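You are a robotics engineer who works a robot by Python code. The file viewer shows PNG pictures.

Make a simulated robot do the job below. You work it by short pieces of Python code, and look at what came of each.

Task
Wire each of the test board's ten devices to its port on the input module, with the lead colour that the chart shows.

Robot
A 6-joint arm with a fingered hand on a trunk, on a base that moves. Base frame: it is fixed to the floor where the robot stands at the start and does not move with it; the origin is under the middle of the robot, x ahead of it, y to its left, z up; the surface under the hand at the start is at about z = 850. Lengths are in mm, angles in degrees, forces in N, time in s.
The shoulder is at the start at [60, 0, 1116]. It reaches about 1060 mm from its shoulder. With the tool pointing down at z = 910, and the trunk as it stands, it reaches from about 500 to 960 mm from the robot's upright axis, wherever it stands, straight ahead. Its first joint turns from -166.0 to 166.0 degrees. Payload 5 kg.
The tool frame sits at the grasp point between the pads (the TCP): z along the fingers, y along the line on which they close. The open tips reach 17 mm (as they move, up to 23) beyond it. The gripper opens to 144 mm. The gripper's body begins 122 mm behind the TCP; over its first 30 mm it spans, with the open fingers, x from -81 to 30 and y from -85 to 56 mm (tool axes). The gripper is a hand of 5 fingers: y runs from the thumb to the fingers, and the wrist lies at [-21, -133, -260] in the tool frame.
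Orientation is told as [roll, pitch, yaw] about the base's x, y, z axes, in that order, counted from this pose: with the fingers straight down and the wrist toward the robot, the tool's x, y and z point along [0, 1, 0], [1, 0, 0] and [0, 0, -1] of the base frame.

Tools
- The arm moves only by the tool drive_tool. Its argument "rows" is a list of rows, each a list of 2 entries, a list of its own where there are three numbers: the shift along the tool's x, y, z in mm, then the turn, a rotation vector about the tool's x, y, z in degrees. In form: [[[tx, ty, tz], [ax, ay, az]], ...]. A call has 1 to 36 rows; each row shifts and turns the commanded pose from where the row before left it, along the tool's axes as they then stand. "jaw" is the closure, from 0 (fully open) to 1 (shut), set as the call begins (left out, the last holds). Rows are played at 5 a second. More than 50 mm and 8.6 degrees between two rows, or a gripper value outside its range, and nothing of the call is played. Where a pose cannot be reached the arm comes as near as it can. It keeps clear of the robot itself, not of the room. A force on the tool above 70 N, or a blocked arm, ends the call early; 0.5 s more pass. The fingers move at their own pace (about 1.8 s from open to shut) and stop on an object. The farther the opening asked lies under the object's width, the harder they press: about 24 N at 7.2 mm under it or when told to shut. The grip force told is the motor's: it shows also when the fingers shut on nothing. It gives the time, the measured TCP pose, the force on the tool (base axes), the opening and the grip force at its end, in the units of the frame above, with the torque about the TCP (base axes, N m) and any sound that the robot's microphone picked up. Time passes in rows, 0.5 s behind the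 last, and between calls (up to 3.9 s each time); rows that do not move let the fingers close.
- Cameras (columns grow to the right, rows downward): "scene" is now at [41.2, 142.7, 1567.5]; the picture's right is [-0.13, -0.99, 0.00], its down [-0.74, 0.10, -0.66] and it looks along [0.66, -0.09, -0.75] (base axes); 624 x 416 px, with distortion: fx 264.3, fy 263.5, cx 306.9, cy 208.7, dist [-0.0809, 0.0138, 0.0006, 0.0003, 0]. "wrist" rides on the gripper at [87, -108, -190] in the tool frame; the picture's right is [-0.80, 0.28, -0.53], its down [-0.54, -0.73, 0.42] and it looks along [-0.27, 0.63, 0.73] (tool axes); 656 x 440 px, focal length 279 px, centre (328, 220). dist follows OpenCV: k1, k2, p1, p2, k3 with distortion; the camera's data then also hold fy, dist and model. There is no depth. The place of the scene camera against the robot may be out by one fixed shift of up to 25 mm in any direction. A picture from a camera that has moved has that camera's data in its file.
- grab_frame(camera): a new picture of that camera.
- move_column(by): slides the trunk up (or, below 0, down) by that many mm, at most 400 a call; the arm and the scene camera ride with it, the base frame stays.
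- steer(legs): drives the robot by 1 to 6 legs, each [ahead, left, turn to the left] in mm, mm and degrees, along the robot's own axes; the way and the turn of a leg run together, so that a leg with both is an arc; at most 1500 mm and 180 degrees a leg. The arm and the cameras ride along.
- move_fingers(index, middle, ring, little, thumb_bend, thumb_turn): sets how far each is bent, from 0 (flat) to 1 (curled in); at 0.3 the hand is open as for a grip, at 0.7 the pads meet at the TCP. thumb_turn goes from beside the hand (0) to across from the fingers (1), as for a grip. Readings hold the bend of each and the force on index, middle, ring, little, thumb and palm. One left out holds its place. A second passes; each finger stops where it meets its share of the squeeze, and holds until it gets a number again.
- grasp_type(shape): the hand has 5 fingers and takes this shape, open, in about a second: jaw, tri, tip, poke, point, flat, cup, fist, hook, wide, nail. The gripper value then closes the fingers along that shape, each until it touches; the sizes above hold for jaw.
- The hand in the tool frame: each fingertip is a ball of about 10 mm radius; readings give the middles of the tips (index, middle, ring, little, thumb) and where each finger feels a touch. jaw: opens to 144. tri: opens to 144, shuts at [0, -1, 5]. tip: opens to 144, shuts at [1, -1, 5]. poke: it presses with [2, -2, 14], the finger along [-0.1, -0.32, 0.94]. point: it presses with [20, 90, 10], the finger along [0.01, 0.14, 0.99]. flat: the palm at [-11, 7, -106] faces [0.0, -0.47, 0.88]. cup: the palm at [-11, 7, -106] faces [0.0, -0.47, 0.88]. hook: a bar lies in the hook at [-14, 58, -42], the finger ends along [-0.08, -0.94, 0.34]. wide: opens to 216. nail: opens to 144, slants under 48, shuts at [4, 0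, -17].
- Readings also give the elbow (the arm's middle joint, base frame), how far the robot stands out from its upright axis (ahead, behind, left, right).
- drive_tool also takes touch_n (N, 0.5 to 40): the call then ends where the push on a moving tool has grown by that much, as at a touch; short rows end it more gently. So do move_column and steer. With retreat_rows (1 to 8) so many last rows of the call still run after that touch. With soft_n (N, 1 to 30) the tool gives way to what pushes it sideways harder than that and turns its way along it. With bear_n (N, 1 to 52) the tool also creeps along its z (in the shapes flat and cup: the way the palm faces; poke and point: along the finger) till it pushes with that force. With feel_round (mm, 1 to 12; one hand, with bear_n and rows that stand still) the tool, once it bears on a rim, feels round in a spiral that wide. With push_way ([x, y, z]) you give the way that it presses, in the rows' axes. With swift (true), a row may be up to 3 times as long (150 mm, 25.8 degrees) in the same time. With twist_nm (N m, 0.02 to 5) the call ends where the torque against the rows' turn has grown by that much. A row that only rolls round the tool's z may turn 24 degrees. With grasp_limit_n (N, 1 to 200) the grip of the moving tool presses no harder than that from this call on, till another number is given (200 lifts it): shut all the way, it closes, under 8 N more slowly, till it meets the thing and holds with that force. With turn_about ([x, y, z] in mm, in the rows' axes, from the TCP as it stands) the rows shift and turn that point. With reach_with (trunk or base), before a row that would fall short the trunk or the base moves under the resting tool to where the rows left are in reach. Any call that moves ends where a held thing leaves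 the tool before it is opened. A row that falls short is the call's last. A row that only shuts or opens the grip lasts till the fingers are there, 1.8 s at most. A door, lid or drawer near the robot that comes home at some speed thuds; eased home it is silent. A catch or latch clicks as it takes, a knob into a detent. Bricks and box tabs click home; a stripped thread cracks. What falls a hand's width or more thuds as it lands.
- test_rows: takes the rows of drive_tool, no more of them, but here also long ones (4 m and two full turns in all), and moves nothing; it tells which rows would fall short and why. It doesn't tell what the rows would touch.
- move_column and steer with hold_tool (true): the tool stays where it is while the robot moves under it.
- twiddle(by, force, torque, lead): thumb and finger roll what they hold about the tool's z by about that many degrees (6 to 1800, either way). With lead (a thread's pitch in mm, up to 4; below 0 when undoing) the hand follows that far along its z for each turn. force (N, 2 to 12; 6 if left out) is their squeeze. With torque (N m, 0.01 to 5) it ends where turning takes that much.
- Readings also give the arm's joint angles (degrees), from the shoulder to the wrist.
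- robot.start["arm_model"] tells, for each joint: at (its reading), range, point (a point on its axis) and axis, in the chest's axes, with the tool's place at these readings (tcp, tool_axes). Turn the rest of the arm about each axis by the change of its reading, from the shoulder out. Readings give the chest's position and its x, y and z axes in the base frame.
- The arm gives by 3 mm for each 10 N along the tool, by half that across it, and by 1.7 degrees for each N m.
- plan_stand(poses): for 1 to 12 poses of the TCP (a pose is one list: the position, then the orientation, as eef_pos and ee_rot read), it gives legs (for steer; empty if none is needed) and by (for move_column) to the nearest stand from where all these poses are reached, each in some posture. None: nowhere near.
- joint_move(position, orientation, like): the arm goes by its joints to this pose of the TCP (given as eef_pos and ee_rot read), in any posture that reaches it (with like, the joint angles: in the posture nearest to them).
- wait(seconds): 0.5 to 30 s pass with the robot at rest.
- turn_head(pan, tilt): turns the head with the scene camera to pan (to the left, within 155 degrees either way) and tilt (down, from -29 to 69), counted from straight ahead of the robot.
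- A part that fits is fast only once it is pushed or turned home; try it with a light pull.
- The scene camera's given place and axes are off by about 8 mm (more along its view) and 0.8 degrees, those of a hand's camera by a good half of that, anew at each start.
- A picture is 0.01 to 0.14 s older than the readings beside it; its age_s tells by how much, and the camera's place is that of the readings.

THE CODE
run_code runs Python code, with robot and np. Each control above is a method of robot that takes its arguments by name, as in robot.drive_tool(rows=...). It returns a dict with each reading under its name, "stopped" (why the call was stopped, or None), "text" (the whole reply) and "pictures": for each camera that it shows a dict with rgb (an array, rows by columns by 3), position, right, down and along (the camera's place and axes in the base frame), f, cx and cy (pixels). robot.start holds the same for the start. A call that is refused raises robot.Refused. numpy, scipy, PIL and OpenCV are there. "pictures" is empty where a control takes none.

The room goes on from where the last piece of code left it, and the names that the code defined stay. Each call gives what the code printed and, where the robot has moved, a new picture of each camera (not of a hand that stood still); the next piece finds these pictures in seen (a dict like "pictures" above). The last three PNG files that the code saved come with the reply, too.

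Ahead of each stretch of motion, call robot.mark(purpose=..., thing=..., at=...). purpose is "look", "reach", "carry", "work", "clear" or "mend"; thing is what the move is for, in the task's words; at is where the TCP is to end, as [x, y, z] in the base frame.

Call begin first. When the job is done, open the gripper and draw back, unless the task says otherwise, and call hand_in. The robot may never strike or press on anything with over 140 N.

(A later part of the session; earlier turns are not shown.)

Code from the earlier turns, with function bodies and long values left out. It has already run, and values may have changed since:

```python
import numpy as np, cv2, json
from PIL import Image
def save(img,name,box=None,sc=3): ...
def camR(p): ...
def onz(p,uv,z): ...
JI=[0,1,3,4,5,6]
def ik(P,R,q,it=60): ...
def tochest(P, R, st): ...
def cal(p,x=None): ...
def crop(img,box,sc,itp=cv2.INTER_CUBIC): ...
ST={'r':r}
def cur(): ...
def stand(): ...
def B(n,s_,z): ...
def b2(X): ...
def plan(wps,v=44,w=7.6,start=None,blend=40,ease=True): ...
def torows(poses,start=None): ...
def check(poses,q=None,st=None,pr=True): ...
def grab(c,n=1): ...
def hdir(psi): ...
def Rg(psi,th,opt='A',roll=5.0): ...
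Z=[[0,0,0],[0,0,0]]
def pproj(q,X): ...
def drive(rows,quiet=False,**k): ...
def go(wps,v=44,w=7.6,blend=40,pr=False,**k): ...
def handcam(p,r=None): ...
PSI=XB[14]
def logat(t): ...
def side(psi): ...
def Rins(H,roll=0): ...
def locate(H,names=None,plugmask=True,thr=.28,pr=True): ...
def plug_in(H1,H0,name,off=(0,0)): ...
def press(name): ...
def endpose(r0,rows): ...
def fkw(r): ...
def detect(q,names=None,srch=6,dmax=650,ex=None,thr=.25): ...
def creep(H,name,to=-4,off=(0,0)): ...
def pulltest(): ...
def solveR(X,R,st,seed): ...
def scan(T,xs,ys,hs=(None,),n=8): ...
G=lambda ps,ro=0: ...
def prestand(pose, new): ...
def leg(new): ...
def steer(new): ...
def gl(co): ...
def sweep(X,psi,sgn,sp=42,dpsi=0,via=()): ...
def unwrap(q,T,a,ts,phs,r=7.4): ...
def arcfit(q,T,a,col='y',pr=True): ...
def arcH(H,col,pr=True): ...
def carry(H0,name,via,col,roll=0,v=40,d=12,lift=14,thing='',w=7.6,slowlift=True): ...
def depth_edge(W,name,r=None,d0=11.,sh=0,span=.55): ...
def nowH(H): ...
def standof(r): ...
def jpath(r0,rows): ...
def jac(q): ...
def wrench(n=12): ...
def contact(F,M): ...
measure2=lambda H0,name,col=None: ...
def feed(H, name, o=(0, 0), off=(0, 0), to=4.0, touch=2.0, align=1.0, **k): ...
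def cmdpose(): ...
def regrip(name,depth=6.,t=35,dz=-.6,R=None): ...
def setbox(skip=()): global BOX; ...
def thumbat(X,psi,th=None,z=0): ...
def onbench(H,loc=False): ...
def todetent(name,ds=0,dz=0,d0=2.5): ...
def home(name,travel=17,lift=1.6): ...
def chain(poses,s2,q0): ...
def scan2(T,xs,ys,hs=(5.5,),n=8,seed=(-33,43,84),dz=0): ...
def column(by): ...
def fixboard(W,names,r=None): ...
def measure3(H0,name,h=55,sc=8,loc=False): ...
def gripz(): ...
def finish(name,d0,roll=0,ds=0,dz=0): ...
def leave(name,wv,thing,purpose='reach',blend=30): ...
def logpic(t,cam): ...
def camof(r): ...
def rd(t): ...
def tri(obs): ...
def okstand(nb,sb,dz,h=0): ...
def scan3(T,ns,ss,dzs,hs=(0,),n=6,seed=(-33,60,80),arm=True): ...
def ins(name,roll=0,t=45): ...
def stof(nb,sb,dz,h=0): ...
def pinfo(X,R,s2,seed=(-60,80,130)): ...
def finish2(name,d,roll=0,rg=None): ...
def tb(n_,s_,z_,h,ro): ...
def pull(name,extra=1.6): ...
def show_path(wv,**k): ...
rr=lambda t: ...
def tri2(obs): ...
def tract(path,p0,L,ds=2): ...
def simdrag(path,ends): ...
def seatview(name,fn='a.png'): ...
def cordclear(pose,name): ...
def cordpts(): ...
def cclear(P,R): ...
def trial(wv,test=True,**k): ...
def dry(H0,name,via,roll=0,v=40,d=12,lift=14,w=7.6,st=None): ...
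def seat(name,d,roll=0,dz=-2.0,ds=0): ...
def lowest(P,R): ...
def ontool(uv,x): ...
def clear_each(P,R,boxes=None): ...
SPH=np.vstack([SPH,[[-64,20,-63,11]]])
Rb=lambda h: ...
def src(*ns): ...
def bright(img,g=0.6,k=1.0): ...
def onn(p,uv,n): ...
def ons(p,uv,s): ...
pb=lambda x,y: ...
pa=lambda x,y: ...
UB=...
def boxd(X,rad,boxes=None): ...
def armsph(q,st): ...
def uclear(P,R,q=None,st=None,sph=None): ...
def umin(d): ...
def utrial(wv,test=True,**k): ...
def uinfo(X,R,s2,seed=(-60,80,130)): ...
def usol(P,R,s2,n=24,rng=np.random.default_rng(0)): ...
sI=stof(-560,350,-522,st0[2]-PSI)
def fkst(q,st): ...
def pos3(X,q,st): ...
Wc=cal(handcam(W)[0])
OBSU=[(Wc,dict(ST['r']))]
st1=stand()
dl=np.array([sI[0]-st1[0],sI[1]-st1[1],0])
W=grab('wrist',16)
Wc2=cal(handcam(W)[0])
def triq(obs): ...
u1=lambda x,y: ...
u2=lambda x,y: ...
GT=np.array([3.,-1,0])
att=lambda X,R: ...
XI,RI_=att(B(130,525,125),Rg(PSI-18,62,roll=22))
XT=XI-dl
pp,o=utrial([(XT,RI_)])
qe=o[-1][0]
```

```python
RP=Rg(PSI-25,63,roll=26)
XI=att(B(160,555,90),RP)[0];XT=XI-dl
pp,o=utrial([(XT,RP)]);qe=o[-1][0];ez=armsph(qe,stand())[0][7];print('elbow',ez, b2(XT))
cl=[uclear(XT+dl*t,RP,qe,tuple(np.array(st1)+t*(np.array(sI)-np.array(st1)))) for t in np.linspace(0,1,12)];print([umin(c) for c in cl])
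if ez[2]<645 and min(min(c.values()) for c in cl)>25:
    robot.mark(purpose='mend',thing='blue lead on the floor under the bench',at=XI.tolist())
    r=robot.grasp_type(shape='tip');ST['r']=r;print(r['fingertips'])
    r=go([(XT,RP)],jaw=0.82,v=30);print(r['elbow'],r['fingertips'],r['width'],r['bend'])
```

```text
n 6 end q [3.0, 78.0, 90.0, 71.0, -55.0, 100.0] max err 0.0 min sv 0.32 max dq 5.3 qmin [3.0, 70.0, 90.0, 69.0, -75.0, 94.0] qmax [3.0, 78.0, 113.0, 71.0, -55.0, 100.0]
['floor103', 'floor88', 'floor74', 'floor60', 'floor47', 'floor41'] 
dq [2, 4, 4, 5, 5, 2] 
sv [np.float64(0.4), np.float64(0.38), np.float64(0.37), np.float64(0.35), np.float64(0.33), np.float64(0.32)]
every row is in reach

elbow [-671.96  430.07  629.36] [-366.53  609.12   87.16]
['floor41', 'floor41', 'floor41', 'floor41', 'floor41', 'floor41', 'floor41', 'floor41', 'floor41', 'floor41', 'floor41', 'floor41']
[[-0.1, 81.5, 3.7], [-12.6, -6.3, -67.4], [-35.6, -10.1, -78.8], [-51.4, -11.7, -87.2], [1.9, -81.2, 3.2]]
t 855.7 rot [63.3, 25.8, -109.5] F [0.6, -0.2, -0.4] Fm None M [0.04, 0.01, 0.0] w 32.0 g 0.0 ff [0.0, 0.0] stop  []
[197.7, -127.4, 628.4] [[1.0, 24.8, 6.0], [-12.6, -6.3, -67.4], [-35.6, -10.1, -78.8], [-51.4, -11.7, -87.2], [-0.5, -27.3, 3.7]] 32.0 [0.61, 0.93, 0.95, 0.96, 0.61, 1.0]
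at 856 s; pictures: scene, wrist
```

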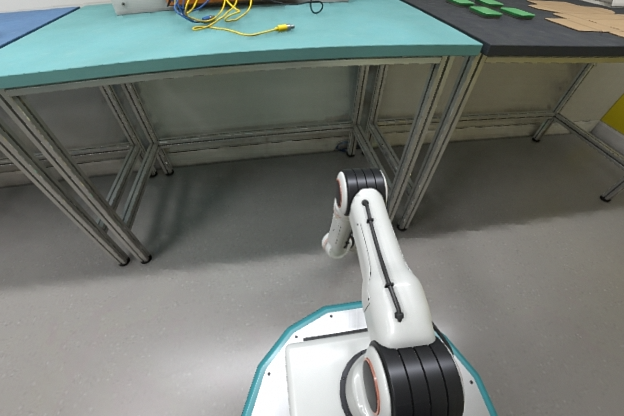

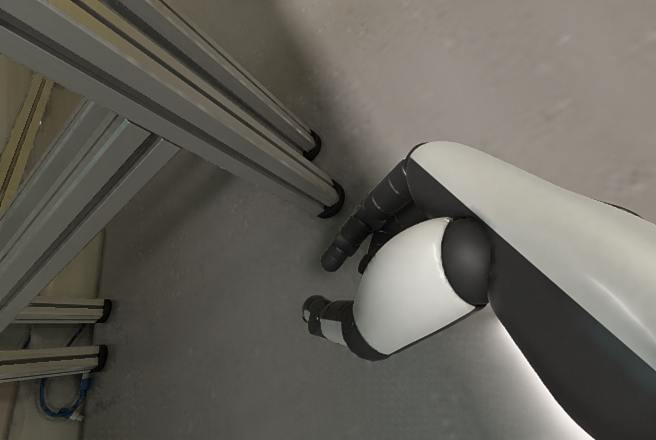

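```python
W=grab('wrist',8);OBSU.append((cal(handcam(W)[0]),dict(ST['r'])))
h=ST['r']['robot x, y, heading'][2]
r=steer((sI[0],sI[1],h));print(b2(cur()[0]),r['elbow'],stand(),r.get('heard'))
W=grab('wrist',12);S=grab('scene',2);save(bright(W['rgb'],.9,2.0),'a.png',sc=2)
```

```text
t 858.9 [313.9, -42.4, 4.5] None [0.1, 0.4, -0.7]
[177.37 552.17  86.  ] [731.6, -20.5, 628.4] (319.1, -40.4, np.float64(4.628980607050054), 595.6) None
at 859 s; pictures: scene, wrist, a.png
```

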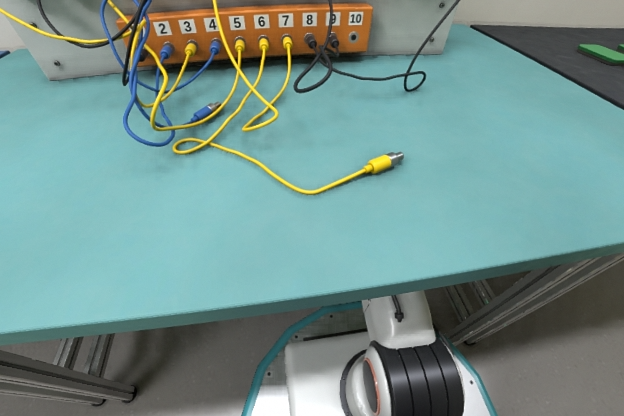

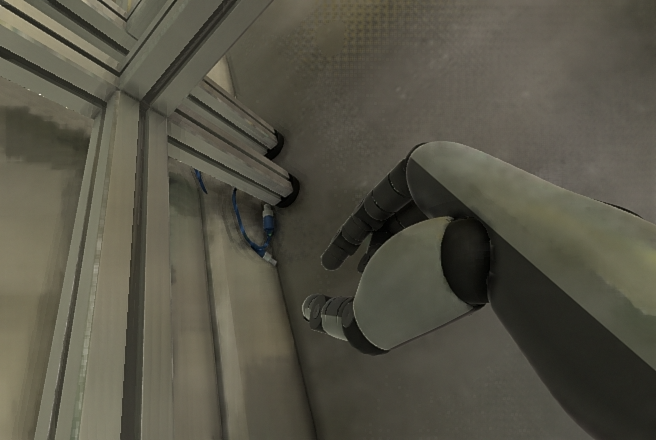

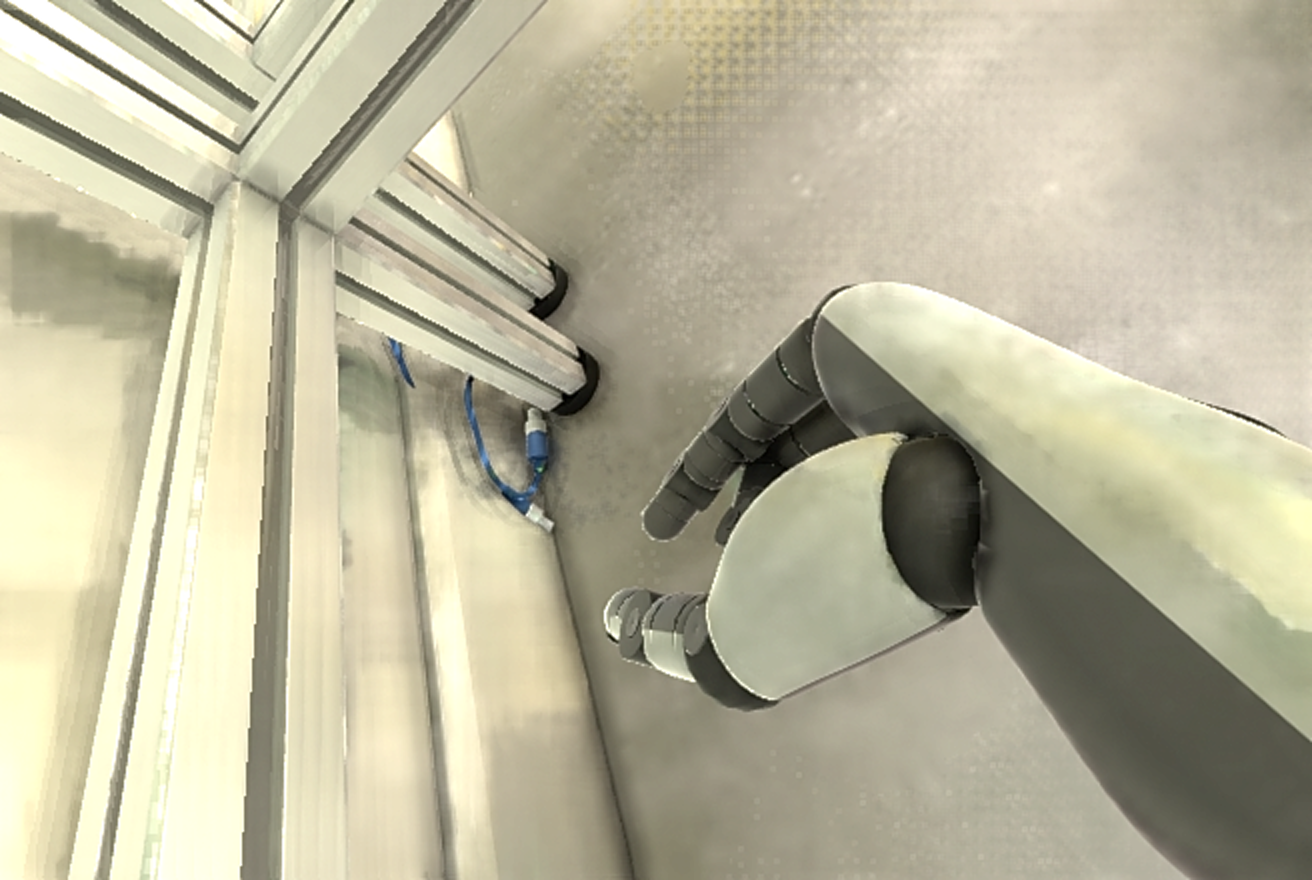

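```python
W=grab('wrist',16);Wc4=cal(handcam(W)[0]);OBSU.append((Wc4,dict(ST['r'])))
Image.fromarray(crop(bright(W['rgb'],.9,2.2),(185,160,305,280),10)).save('a.png')
Wc3=OBSU[2][0]
Image.fromarray(crop(bright(Wc3['rgb'],.9,2.4),(0,300,130,435),8)).save('b.png')
print([np.round(b2(q['position'])) for q,_ in OBSU])
```

```text
[array([-519.,  509.,  627.]), array([-561.,  471.,  323.]), array([-470.,  529.,  284.]), array([ 71., 474., 283.])]
at 859 s; pictures: a.png, b.png
```

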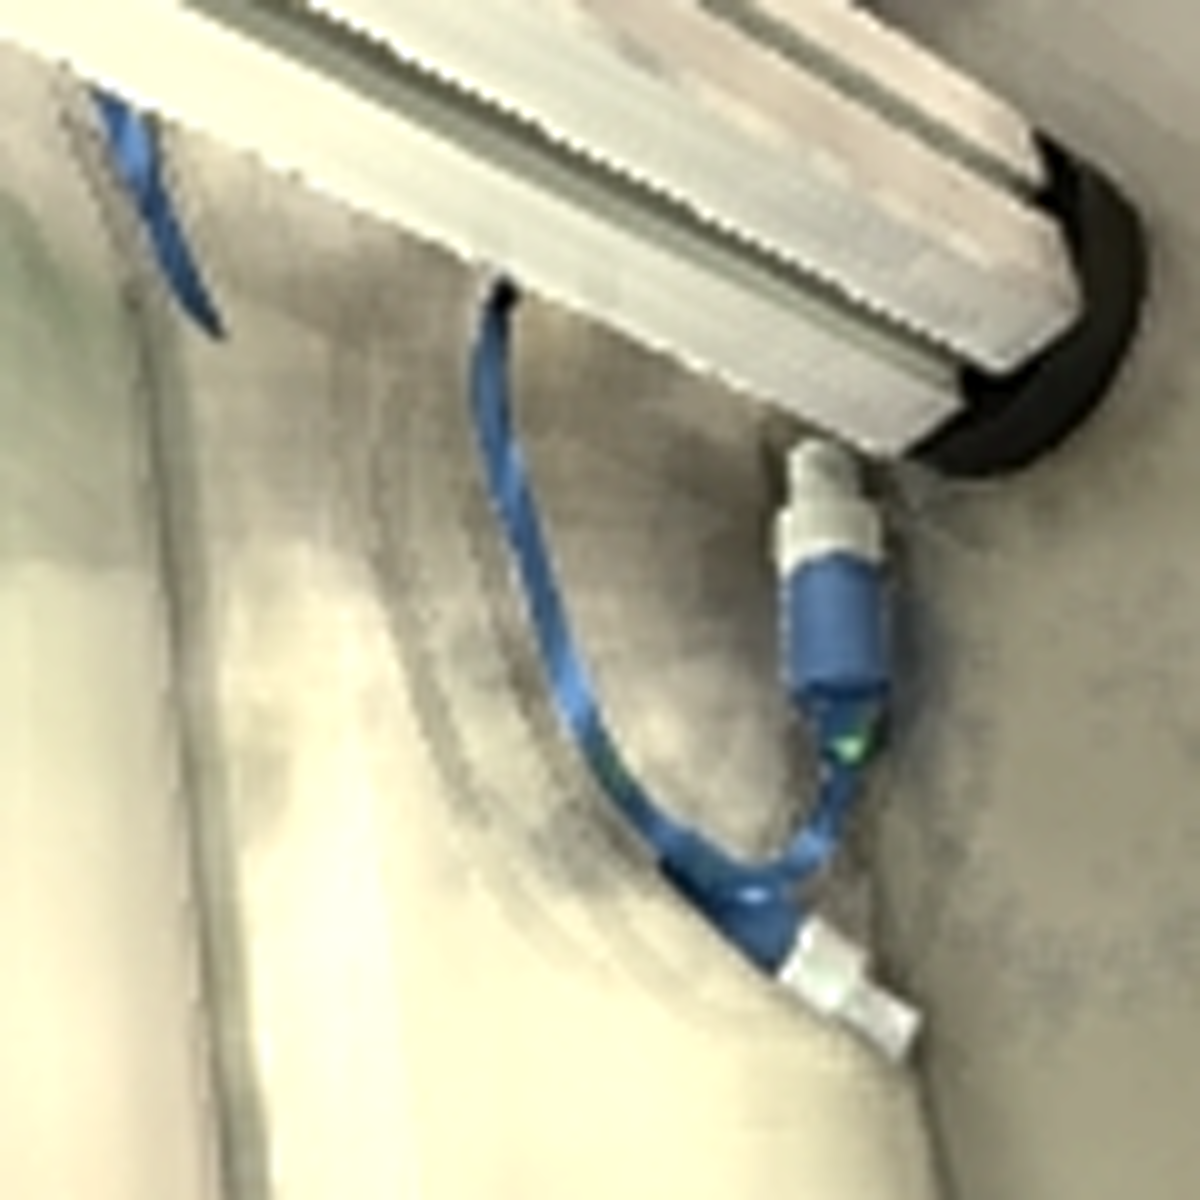

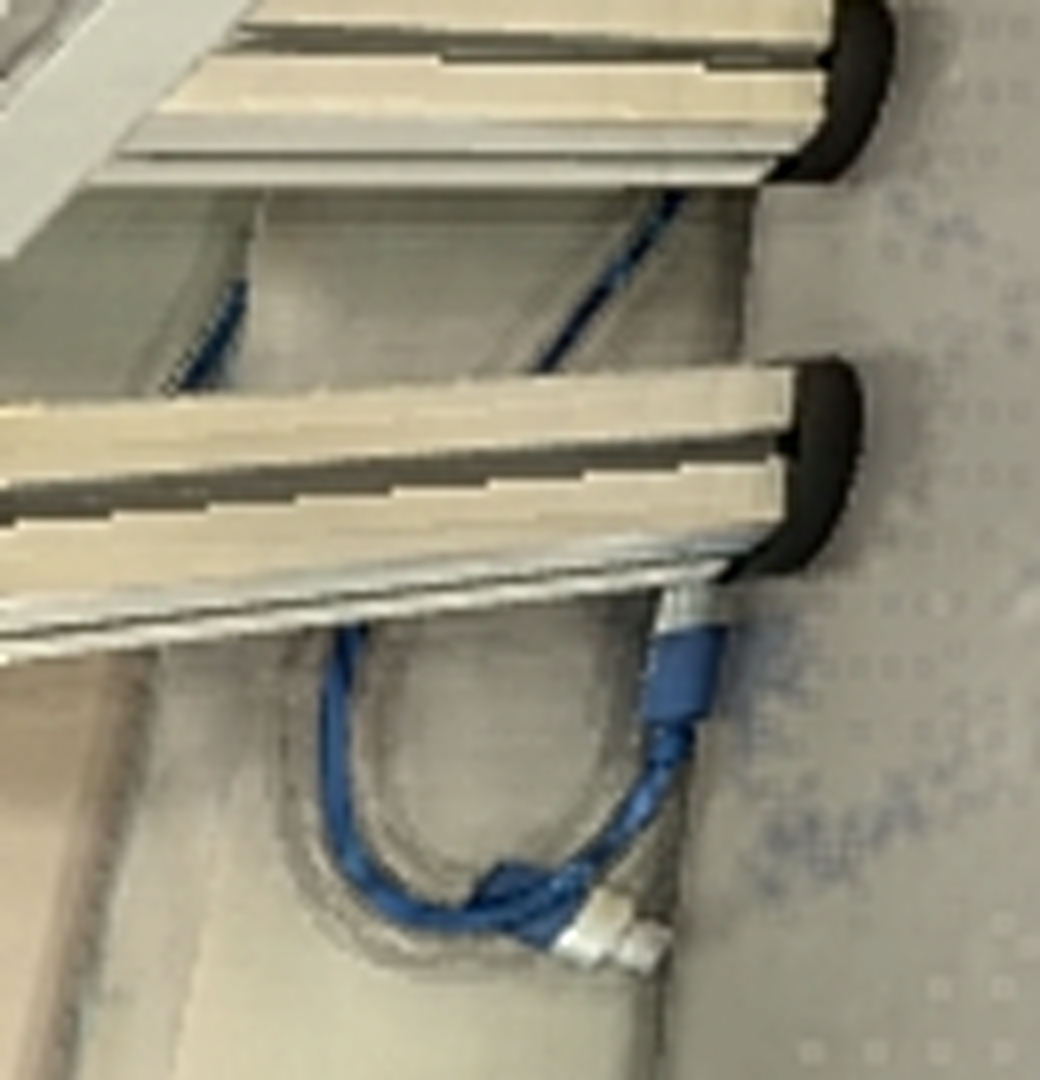

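```python
u4=lambda x,y:(185+x/10-.5,160+y/10-.5);u3=lambda x,y:(x/8-.5,300+y/8-.5)
print('floor pts from near view')
for nm,uv,z in(('tipA',(905,1040),3),('tipB',(822,450),7.3),('collarB',(832,575),7.3),('bodyB end',(840,705),8),('skirt',(935,1150),0),('skirt',(880,900),0),('leg FL',(1000,372),15),('leg RL',(895,458),15),('leg FR',(1033,128),15)):
    print(nm,np.round(b2(onz(Wc4,u4(*uv),z)),1))
pairs=[('tipA',(905,1040),(655,955)),('collarA',(795,945),(580,915)),('collarB',(832,575),(690,630)),('bodyB end',(840,705),(675,715)),('leg FL',(1000,372),(783,520))]
off=[]
for nm,a,b_ in pairs:
    X,e=triq([(Wc4,u4(*a)),(Wc3,u3(*b_))]);print(nm,X,e)
for nm,a,b_,z in(('collarB',(832,575),(690,630),7.3),('tipA',(905,1040),(655,955),3.5)):
    X=onz(Wc4,u4(*a),z);off.append(pproj(Wc3,X[None])[0]-np.array(u3(*b_)))
print('offset px',off);off=np.mean(off,0)
c4=np.array([(503,295),(490,370),(510,490),(545,610),(578,715),(620,795),(680,855),(750,890),(810,855),(845,780)],float)
c3=np.array([(352,630),(335,720),(335,810),(360,875),(410,912),(470,918),(540,902),(595,862),(645,805),(672,750)],float)
from scipy.interpolate import splprep,splev
def dens(c,n=300): t,_=splprep(c.T,s=0,k=3);return np.array(splev(np.linspace(0,1,n),t)).T
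d3=np.array([u3(*p) for p in dens(c3)])+off
for a in c4:
    best=[]
    for n_ in np.arange(255,305,.5):
        X=onn(Wc4,u4(*a),n_);uv=pproj(Wc3,B(*X)[None])[0];best.append((np.linalg.norm(d3-uv,axis=1).min(),X))
    e,X=min(best,key=lambda o:o[0]);print(a,np.round(X,1),round(e,2))
```

```text
floor pts from near view
tipA [291.3 641.9   3. ]
tipB [277.5 734.7   7.3]
collarB [281.3 713.5   7.3]
bodyB end [284.9 692.2   8. ]
skirt [293.  626.5   0. ]
skirt [292.3 665.5   0. ]
leg FL [238.6 718.8  15. ]
leg RL [259.6 717.6  15. ]
leg FR [221.4 752.9  15. ]
tipA [289.4 640.7   5.6] [0.3, 0.3]
collarA [291.5 653.1  20.8] [0.0, 0.0]
collarB [278.7 710.5  10.6] [0.2, 0.2]
bodyB end [284.3 691.9   9.1] [0.5, 0.5]
leg FL [243.3 725.3   7.1] [0.6, 0.6]
offset px [array([ 1.48, -1.51]), array([ 1.14, -0.55])]
[503. 295.] [265.5 720.6  79.6] 1.7
[490. 370.] [274.  716.2  75.4] 0.11
[510. 490.] [274.5 697.1  75.1] 0.06
[545. 610.] [276.  680.9  71.2] 0.09
[578. 715.] [280.  669.7  64.8] 0.16
[620. 795.] [284.  662.8  55.9] 0.11
[680. 855.] [286.5 658.3  44.7] 0.05
[750. 890.] [289.  658.   30.2] 0.13
[810. 855.] [278.  657.2  30.2] 0.03
[845. 780.] [287.5 681.    7.5] 0.07
at 859 s; pictures: none, as the robot has not moved
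```

```python
def Rzs(hz,pz,ph):
    a=hdir(PSI+hz);up=np.array([0,0,1.]);z=a*np.cos(np.radians(pz))-up*np.sin(np.radians(pz));rt=np.cross(a,up);dn=np.cross(z,rt)
    y=rt*np.cos(np.radians(ph))+dn*np.sin(np.radians(ph));return np.array([np.cross(y,z),y,z]).T
SPT=SPH.copy();SPT[0]=[1,25,6,10];SPT[1]=[1,48,-20,12];SPT[2]=[3,62,-56,13];SPT[3]=[0,-27,4,11];SPT[4]=[1,-50,-22,13]
R=cur()[1];zb=b2(B(0,0,0)+R[:,2]);print('now hz',np.degrees(np.arctan2(-zb[1],zb[0])),'pz',-np.degrees(np.arcsin(R[2,2])),'ph',np.degrees(np.arcsin(-R[2,1]/np.hypot(*R[:2,2]))))
CP=B(277.5,677,69.5);tn=B(-4,12,6.5)-B(0,0,0);tn/=np.linalg.norm(tn);q0=np.array(ST['r']['joint angles'])
GT=np.array([.5,-1,-2.])
for hz in(-5,-15):
  for pz in(15,25,32):
    for ph in(45,60,75):
        Rk=Rzs(hz,pz,ph);P_t,_=att(CP,Rk);q,e,sv=ik(*tochest(P_t,Rk,stand()),q0);d=uclear(P_t,Rk,q,sph=SPT)
        print(hz,pz,ph,np.round(q[JI]).astype(int).tolist(),'e%.3f sv%.2f'%(e,sv),'cord in tool',np.round(Rk.T@tn,2),{k:int(v) for k,v in d.items() if v<45})
```

```text
now hz -12.291527976848018 pz 23.97107444565077 ph 28.332811421861734
-5 15 45 [19, 90, 63, 41, -31, 109] e0.000 sv0.21 cord in tool [ 0.89  0.34 -0.32] {'rbar': 40, 'rleg': -6, 'wall': -4, 'floor': 13}
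-5 15 60 [21, 87, 64, 26, -19, 127] e0.000 sv0.14 cord in tool [ 0.94  0.1  -0.32] {'rbar': 31, 'rleg': 2, 'sbar': 10, 'wall': -5, 'floor': 18}
-5 15 75 [24, 86, 63, -19, -10, 172] e0.096 sv0.08 cord in tool [ 0.94 -0.15 -0.32] {'rbar': 27, 'rleg': 15, 'sbar': -17, 'wall': -5, 'floor': 12, 'a_sbar': 43}
-5 25 45 [18, 86, 62, 66, -22, 76] e0.000 sv0.13 cord in tool [ 0.84  0.38 -0.38] {'rbar': 21, 'rleg': -6, 'sbar': 44, 'wall': -7, 'floor': 29}
-5 25 60 [20, 85, 61, 89, -10, 58] e0.000 sv0.06 cord in tool [ 0.91  0.15 -0.38] {'rbar': 12, 'rleg': 4, 'sbar': 9, 'wall': -8, 'floor': 26, 'a_rbar': 40}
-5 25 75 [23, 84, 58, 164, -8, -27] e0.332 sv0.06 cord in tool [ 0.92 -0.09 -0.38] {'rbar': 6, 'rleg': 16, 'sbar': -16, 'wall': -9, 'floor': 22, 'a_rbar': 37, 'a_sbar': 38}
-5 32 45 [18, 86, 59, 99, -21, 41] e0.000 sv0.11 cord in tool [ 0.81  0.42 -0.42] {'rbar': 10, 'rleg': -5, 'wall': -8, 'floor': 37, 'a_rbar': 29}
-5 32 60 [20, 85, 56, 139, -18, 9] e0.000 sv0.11 cord in tool [ 0.89  0.19 -0.42] {'rbar': 1, 'rleg': 4, 'sbar': 14, 'wall': -10, 'floor': 31, 'a_rbar': 21}
-5 32 75 [22, 86, 51, 164, -23, -16] e0.269 sv0.16 cord in tool [ 0.91 -0.04 -0.42] {'rbar': -3, 'rleg': 16, 'sbar': -3, 'wall': -11, 'floor': 27, 'a_rbar': 15, 'a_sbar': 33}
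-15 15 45 [15, 91, 59, 66, -35, 97] e0.000 sv0.20 cord in tool [ 0.93  0.33 -0.17] {'rbar': 36, 'rleg': -1, 'wall': -7, 'floor': 13}
-15 15 60 [17, 88, 62, 59, -23, 107] e0.000 sv0.14 cord in tool [ 0.98  0.07 -0.17] {'rbar': 28, 'rleg': 9, 'sbar': 36, 'wall': -7, 'floor': 18}
-15 15 75 [20, 86, 63, 37, -11, 132] e0.000 sv0.08 cord in tool [ 0.97 -0.18 -0.17] {'rbar': 24, 'rleg': 20, 'sbar': 3, 'wall': -6, 'floor': 12}
-15 25 45 [15, 88, 57, 91, -29, 65] e0.000 sv0.15 cord in tool [ 0.9   0.35 -0.24] {'rbar': 19, 'rleg': 0, 'wall': -9, 'floor': 29, 'a_rbar': 28}
-15 25 60 [17, 86, 58, 107, -19, 55] e0.000 sv0.10 cord in tool [ 0.96  0.1  -0.24] {'rbar': 10, 'rleg': 10, 'sbar': 28, 'wall': -10, 'floor': 26, 'a_rbar': 24}
-15 25 75 [20, 85, 57, 146, -12, 23] e0.000 sv0.08 cord in tool [ 0.96 -0.15 -0.24] {'rbar': 5, 'rleg': 22, 'sbar': -4, 'wall': -9, 'floor': 22, 'a_rbar': 23}
-15 32 45 [15, 88, 53, 115, -30, 39] e0.000 sv0.16 cord in tool [ 0.88  0.37 -0.29] {'rbar': 5, 'rleg': 0, 'wall': -11, 'floor': 37, 'a_rbar': 11}
-15 32 60 [17, 87, 52, 139, -26, 25] e0.000 sv0.15 cord in tool [ 0.95  0.13 -0.29] {'rbar': 0, 'rleg': 11, 'sbar': 26, 'wall': -11, 'floor': 31, 'a_rbar': 6}
-15 32 75 [19, 86, 50, 164, -26, 7] e0.064 sv0.18 cord in tool [ 0.95 -0.12 -0.29] {'rbar': -3, 'rleg': 23, 'sbar': -2, 'wall': -11, 'floor': 27, 'a_rbar': 3}
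at 859 s; pictures: none, as the robot has not moved
```

```python
GT=np.array([.5,-1,0.]);RK=Rzs(-14,13,61)
P_g,_=att(CP,RK);P_pre=P_g-RK[:,2]*38
pp=plan([(P_pre-RK[:,2]*30,RK),(P_pre,RK)],v=25,w=6,blend=25);o=check(pp);print([umin(uclear(*p,x[0],sph=SPT)) for p,x in zip(pp,o)],[int(x[3]) for x in o])
t=robot.test_rows(rows=torows(pp))['text'];print(t[:100])
if 'every row' in t:
    robot.mark(purpose='mend',thing='blue lead on the floor: its cord loop',at=P_g.tolist())
    r=drive(torows(pp),jaw=0.86);print(b2(cur()[0]),r['joint angles'],r['fingertips'],r['finger forces'])
    W=grab('wrist',16);Wc5=cal(handcam(W)[0]);OBSU.append((Wc5,dict(ST['r'])))
    box=(255,195,385,335);im=crop(bright(W['rgb'],.9,2.2),box,8)
    for X in[(274,716,75.4),(274.5,697,75.1),(276,681,71.2),(280,669.7,64.8),(284,662.8,55.9),(286.5,658.3,44.7),(291.3,641.9,3),(281.3,713.5,7.3)]:
        uv=(pproj(Wc5,B(*X)[None])[0]-box[:2]+.5)*8;cv2.drawMarker(im,tuple(int(v) for v in uv),(255,0,0),0,12,1)
    Image.fromarray(im).save('a.png')
```

```text
n 8 end q [18.0, 83.0, 74.0, 41.0, -29.0, 129.0] max err 0.0 min sv 0.2 max dq 7.2 qmin [4.0, 78.0, 74.0, 39.0, -53.0, 102.0] qmax [18.0, 83.0, 89.0, 69.0, -29.0, 132.0]
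['floor39', 'floor38', 'floor37', 'floor34', 'floor33', 'floor32', 'rleg26', 'rleg21'] [2, 5, 5, 5, 6, 7, 5, 2]
every row is in reach
fingertips at the last pose, as now bent (base frame): [[1129.0, -292.0, 57.0]
t 861.6 rot [64.2, 58.7, -121.0] F [-0.2, -0.6, 0.2] Fm None M [-0.02, -0.06, 0.01] w 18.5 g 0.1 ff [0.1, 0.1] stop  []
[243.09 668.7   76.9 ] [18.1, 82.6, 0.0, 74.1, 40.6, -28.9, 129.4] [[0.2, 21.6, 6.7], [-13.3, -5.9, -67.1], [-35.6, -10.1, -78.8], [-51.3, -10.6, -88.5], [0.1, -21.7, 4.6]] [0.1, 0.0, 0.0, 0.0, 0.1, 0.1]
at 862 s; pictures: scene, wrist, a.png
```

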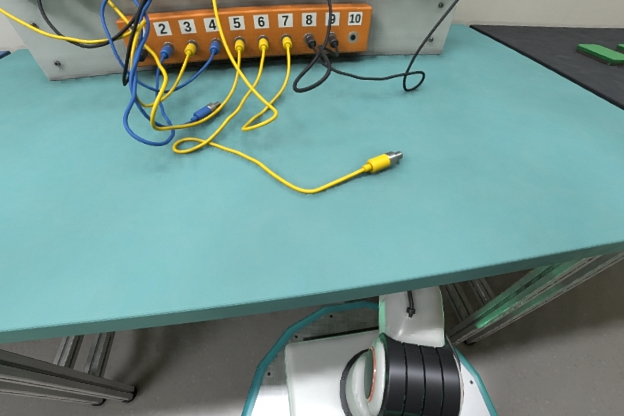

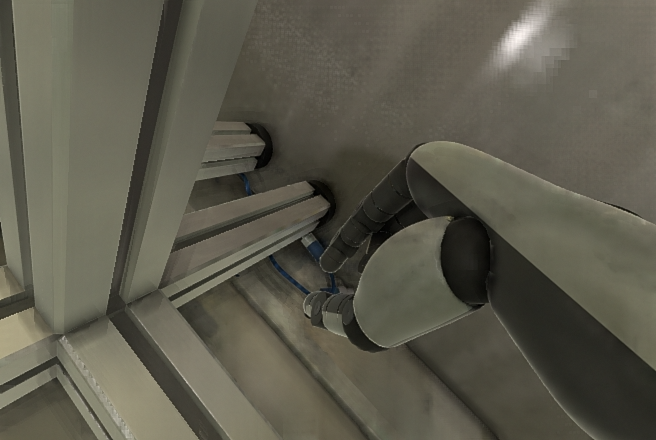

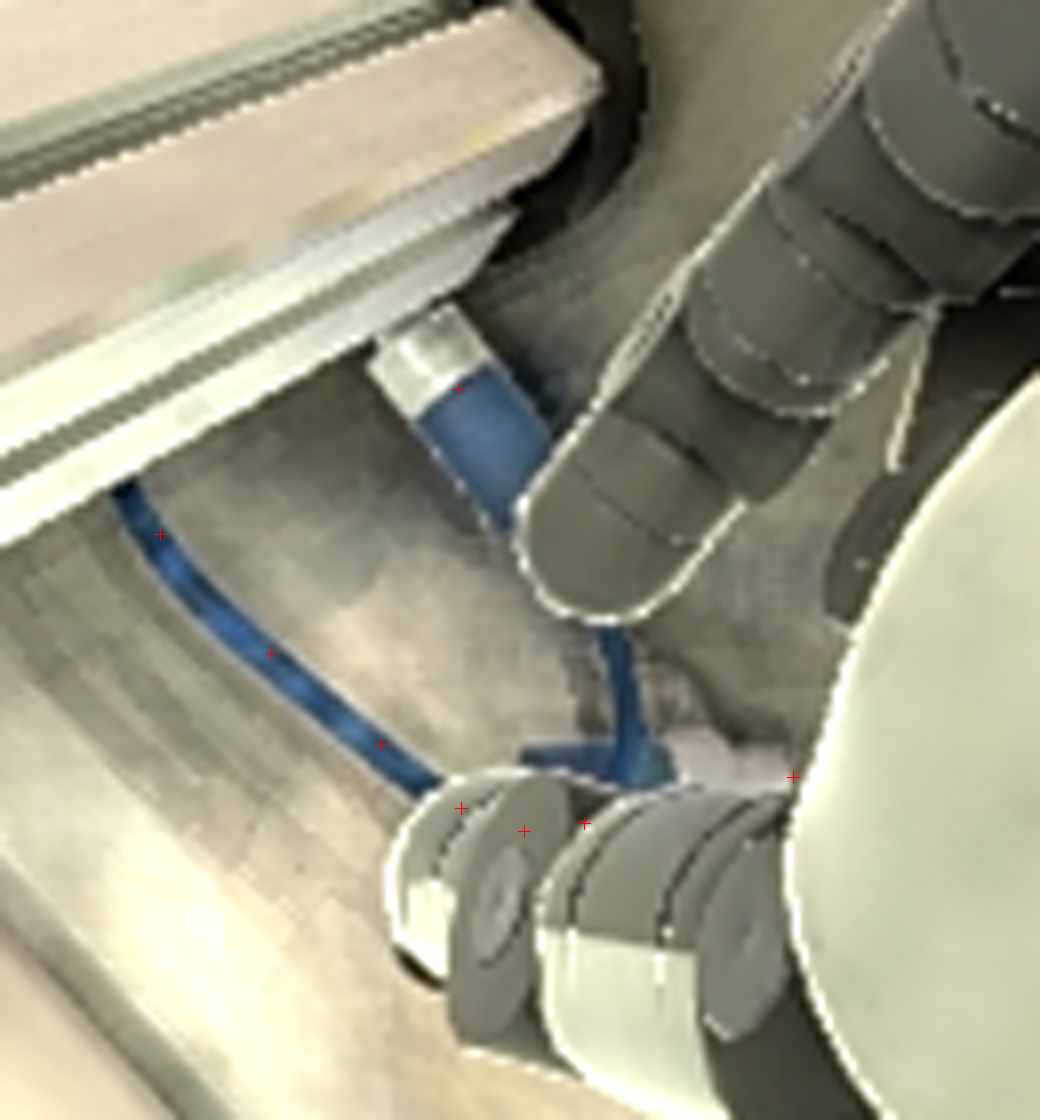

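```python
P,R=cur();e=R.T@(P_g-P);print(np.round(e,1))
r=go([(P_g+RK[:,2]*1.0,RK)],v=5,touch_n=3);print(b2(cur()[0]),r['finger forces'],r['fingertips'][0],r['fingertips'][4])
W=grab('wrist',16);Wc6=cal(handcam(W)[0]);OBSU.append((Wc6,dict(ST['r'])))
box=(255,195,385,335);im=crop(bright(W['rgb'],.9,2.2),box,8)
for X in[(274,716,75.4),(274.5,697,75.1),(276,681,71.2),(280,669.7,64.8),(284,662.8,55.9),(286.5,658.3,44.7),(291.3,641.9,3),(281.3,713.5,7.3)]:
    uv=(pproj(Wc6,B(*X)[None])[0]-box[:2]+.5)*8;cv2.drawMarker(im,tuple(int(v) for v in uv),(255,0,0),0,12,1)
Image.fromarray(im).save('a.png')
```

```text
[-0.3  0.2 36.2]
t 863.7 rot [64.8, 58.3, -120.6] F [-0.1, 0.5, -0.6] Fm None M [0.02, 0.0, 0.02] w 18.4 g 0.0 ff [0.0, 0.0] stop  []
[276.98 676.79  69.8 ] [0.0, 0.1, 0.1, 0.0, 0.0, 0.1] [0.2, 21.6, 6.7] [0.1, -21.7, 4.6]
at 864 s; pictures: scene, wrist, a.png
```

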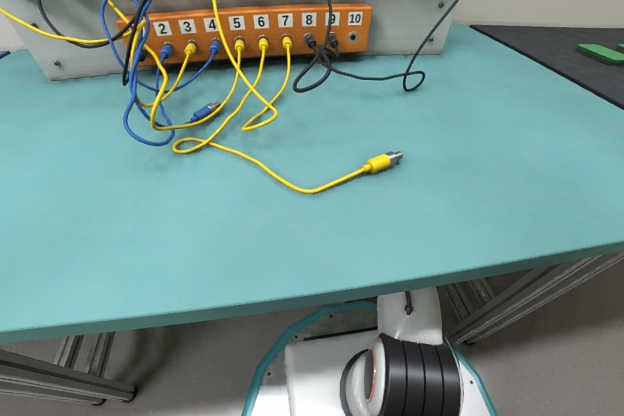

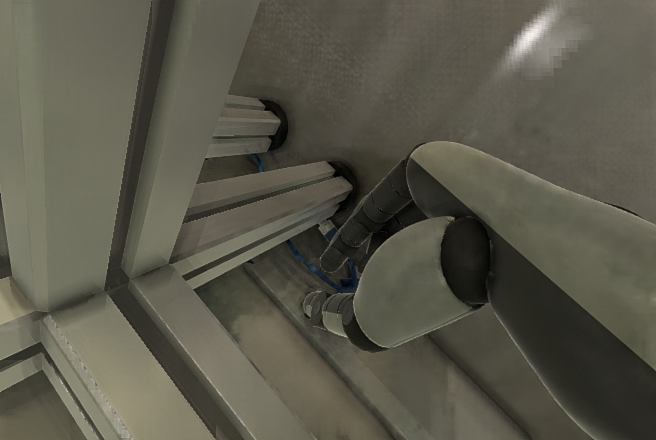

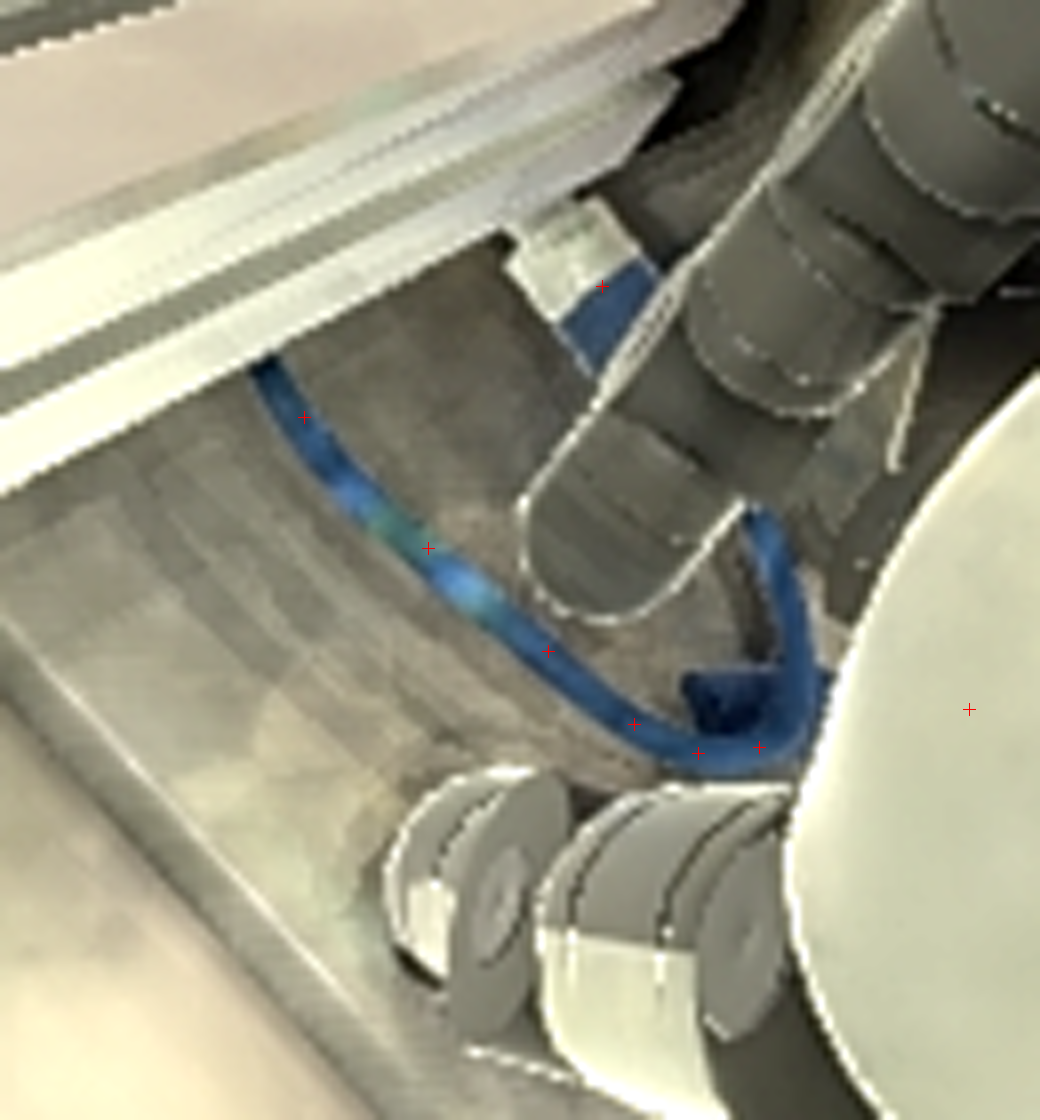

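```python
r=drive([[[0,0,1.5],[0,0,0]],Z,Z,Z,Z],jaw=1.0,grasp_limit_n=20);print(r['fingertips'][0],r['fingertips'][4],r['finger forces'],[ (k,v) for k,v in r.items() if 'touch' in k])
W=grab('wrist',10);Image.fromarray(crop(bright(W['rgb'],.9,2.2),box,8)).save('a.png')
```

```text
t 865.2 rot [64.6, 58.4, -120.6] F [0.0, 0.6, -0.1] Fm [0.18, 0.09, 0.21] M [0.0, 0.01, -0.01] w 0.1 g 20.7 ff [0.0, 0.0] stop  []
[1.2, 7.9, 6.3] [-0.4, -7.8, 4.8] [0.0, 0.0, 0.1, 0.0, 0.0, 0.1] []
at 867 s; pictures: scene, wrist, a.png
```

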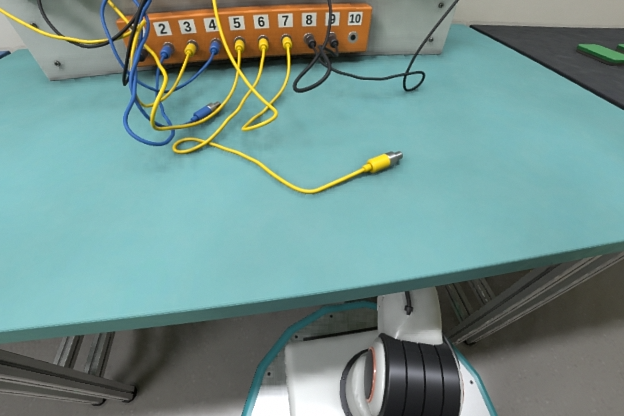

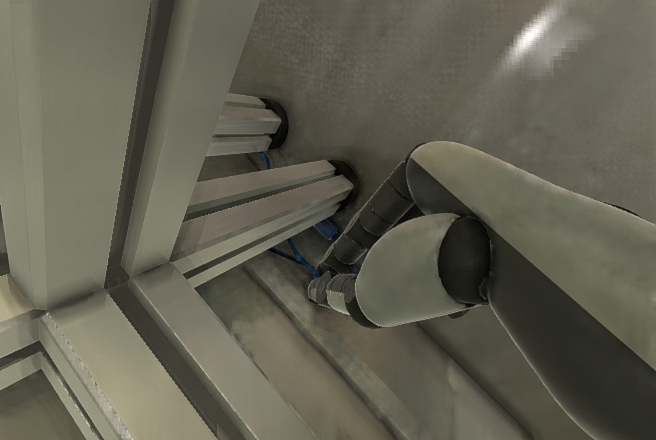

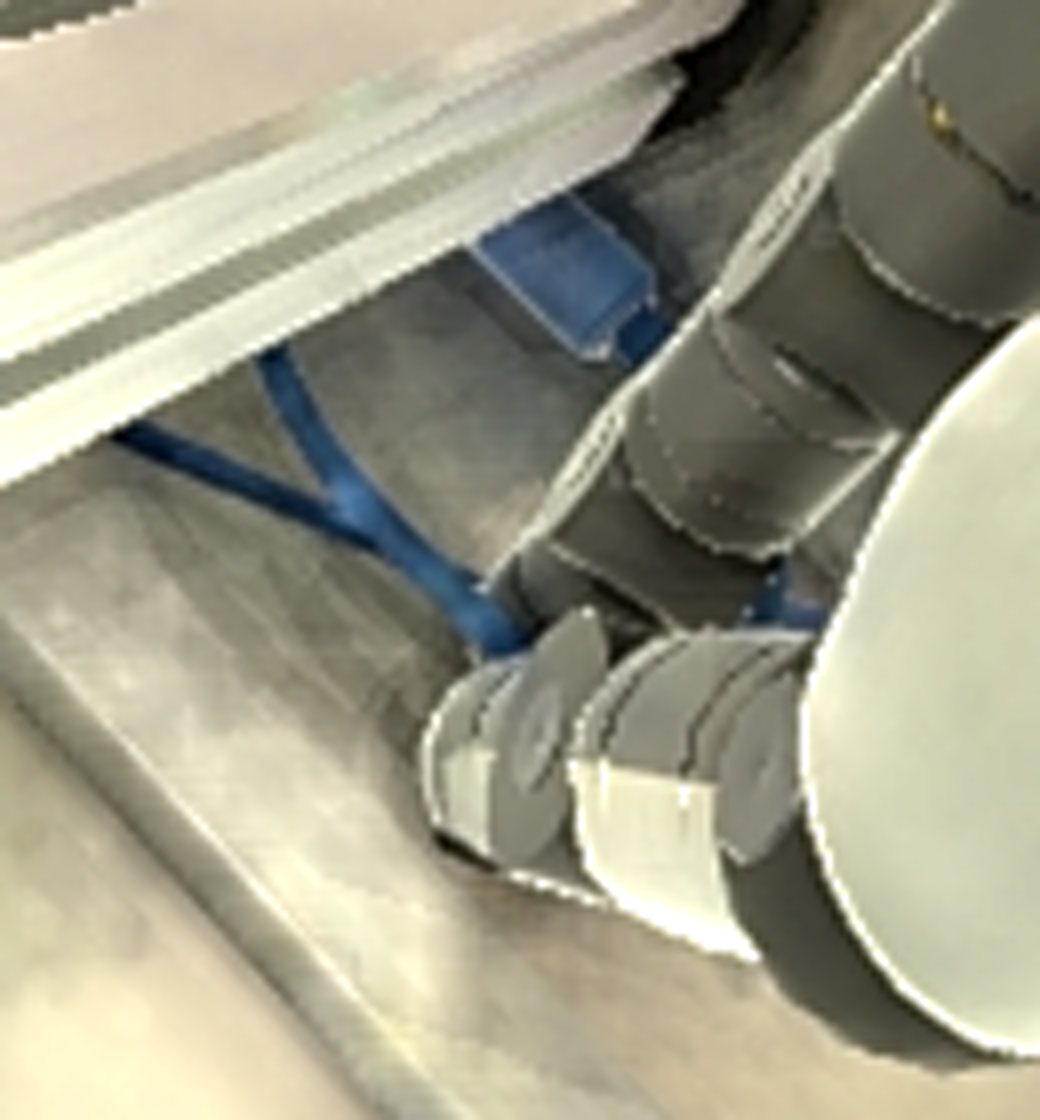

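```python
wv=[att(B(266,640,72),RK),att(B(240,590,74),RK),att(B(205,545,78),Rzs(-14,13,58))]
pp=plan(wv,v=14,w=4,blend=20);o=check(pp);print([umin(uclear(*p,x[0],sph=SPT)) for p,x in zip(pp,o)],[int(x[3]) for x in o],[round(float(x[2]),2) for x in o])
t=robot.test_rows(rows=torows(pp))['text'];print(t[:100])
if 'every row' in t:
    robot.mark(purpose='mend',thing='blue lead: drawing it out from behind the bench leg',at=pp[-1][0].tolist())
    r=drive(torows(pp));print(b2(cur()[0]),r['joint angles'],r['finger forces'])
    W=grab('wrist',10);save(bright(W['rgb'],.9,2.0),'a.png',sc=2)
```

```text
n 12 end q [5.0, 79.0, 87.0, 55.0, -43.0, 134.0] max err 0.0002 min sv 0.16 max dq 2.4 qmin [5.0, 79.0, 64.0, 49.0, -43.0, 118.0] qmax [17.0, 87.0, 87.0, 55.0, -25.0, 134.0]
['wall-3', 'wall1', 'wall6', 'wall11', 'wall18', 'floor20', 'floor21', 'floor21', 'floor22', 'floor22', 'floor23', 'floor23'] [0, 2, 2, 2, 2, 2, 2, 2, 2, 2, 1, 0] [0.16, 0.17, 0.18, 0.19, 0.2, 0.21, 0.22, 0.23, 0.24, 0.26, 0.27, 0.27]
every row is in reach
fingertips at the last pose, as now bent (base frame): [[1086.0, -168.0, 71.0]
t 870.0 rot [66.9, 55.8, -118.5] F [0.2, -0.5, -0.1] Fm None M [0.0, 0.01, 0.0] w 0.1 g 19.6 ff [0.0, 0.0] stop  []
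[205.53 547.47  76.9 ] [5.0, 78.9, 0.0, 87.2, 54.8, -42.8, 133.9] [0.0, 0.1, 0.0, 0.0, 0.0, 0.1]
at 870 s; pictures: scene, wrist, a.png
```

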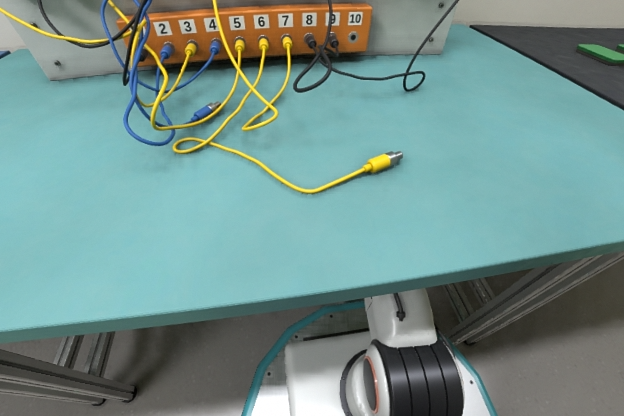

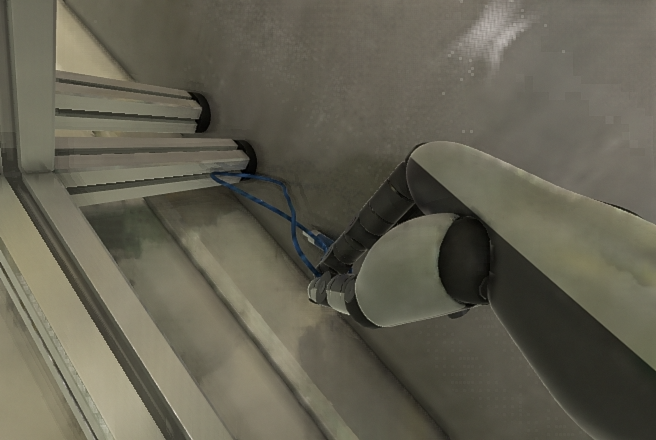

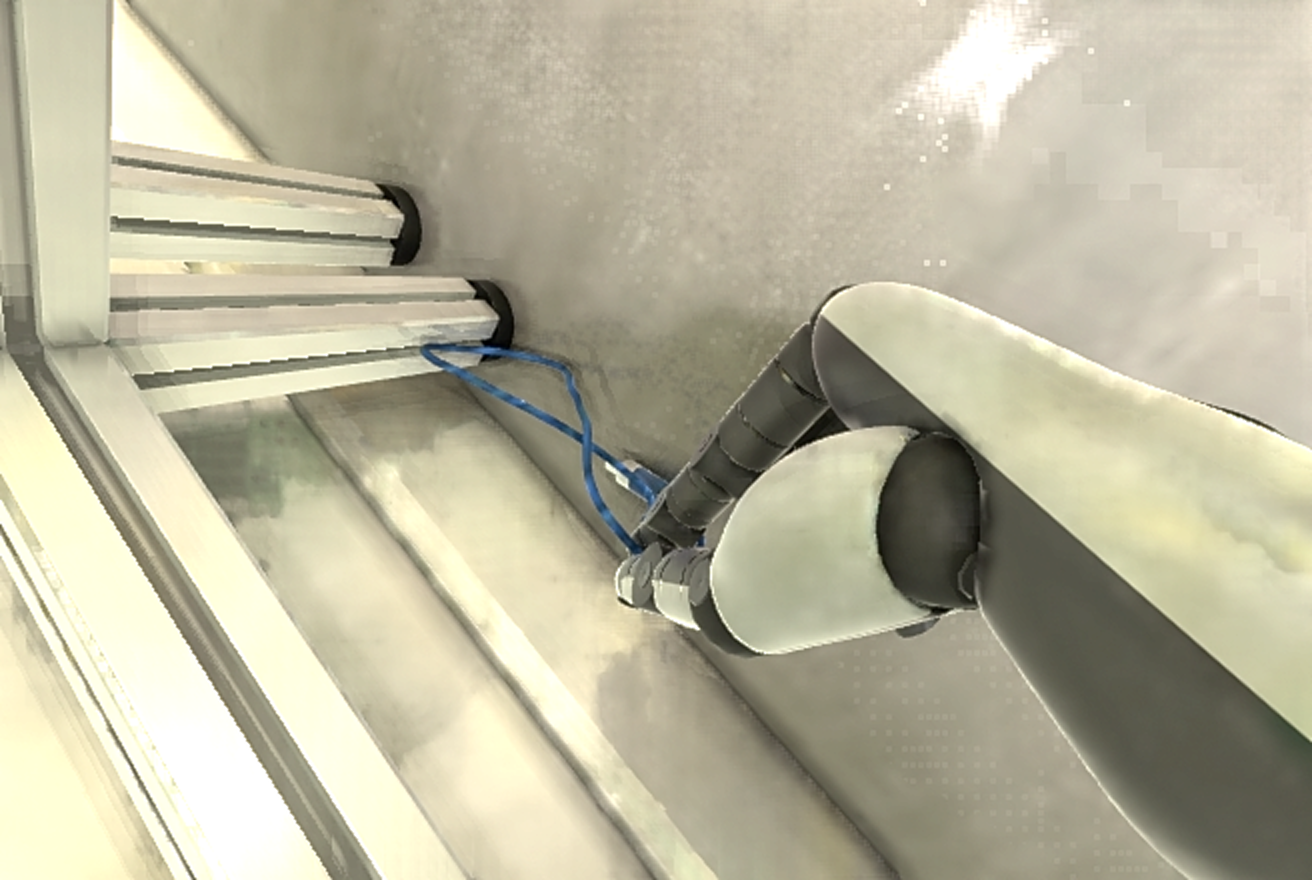

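```python
b=B(-1085,365,0);x,y,h=ST['r']['robot x, y, heading'];P,R=cur()
robot.mark(purpose='mend',thing='blue lead: bringing it out from under the bench',at=(P+[b[0]-x,b[1]-y,0]).tolist())
r=steer((b[0],b[1],h));print(b2(cur()[0]),r['elbow'],stand(),r.get('heard'),r['finger forces'],r['grip_force'])
W=grab('wrist',10);S=grab('scene',8);save(bright(W['rgb'],.9,1.7),'a.png',sc=2);Image.fromarray(crop(bright(S['rgb'],.9,1.7),(260,130,440,310),6)).save('b.png')
```

```text
t 873.1 [-224.9, -104.6, 4.5] None [0.5, -0.1, -1.1]
[-339.07  560.68   77.5 ] [193.0, -101.2, 626.0] (-221.7, -101.8, np.float64(4.370142058912177), 595.3) None [0.1, 0.0, 0.1, 0.0, 0.0, 0.1] 19.5
at 882 s; pictures: scene, wrist, a.png, b.png
```

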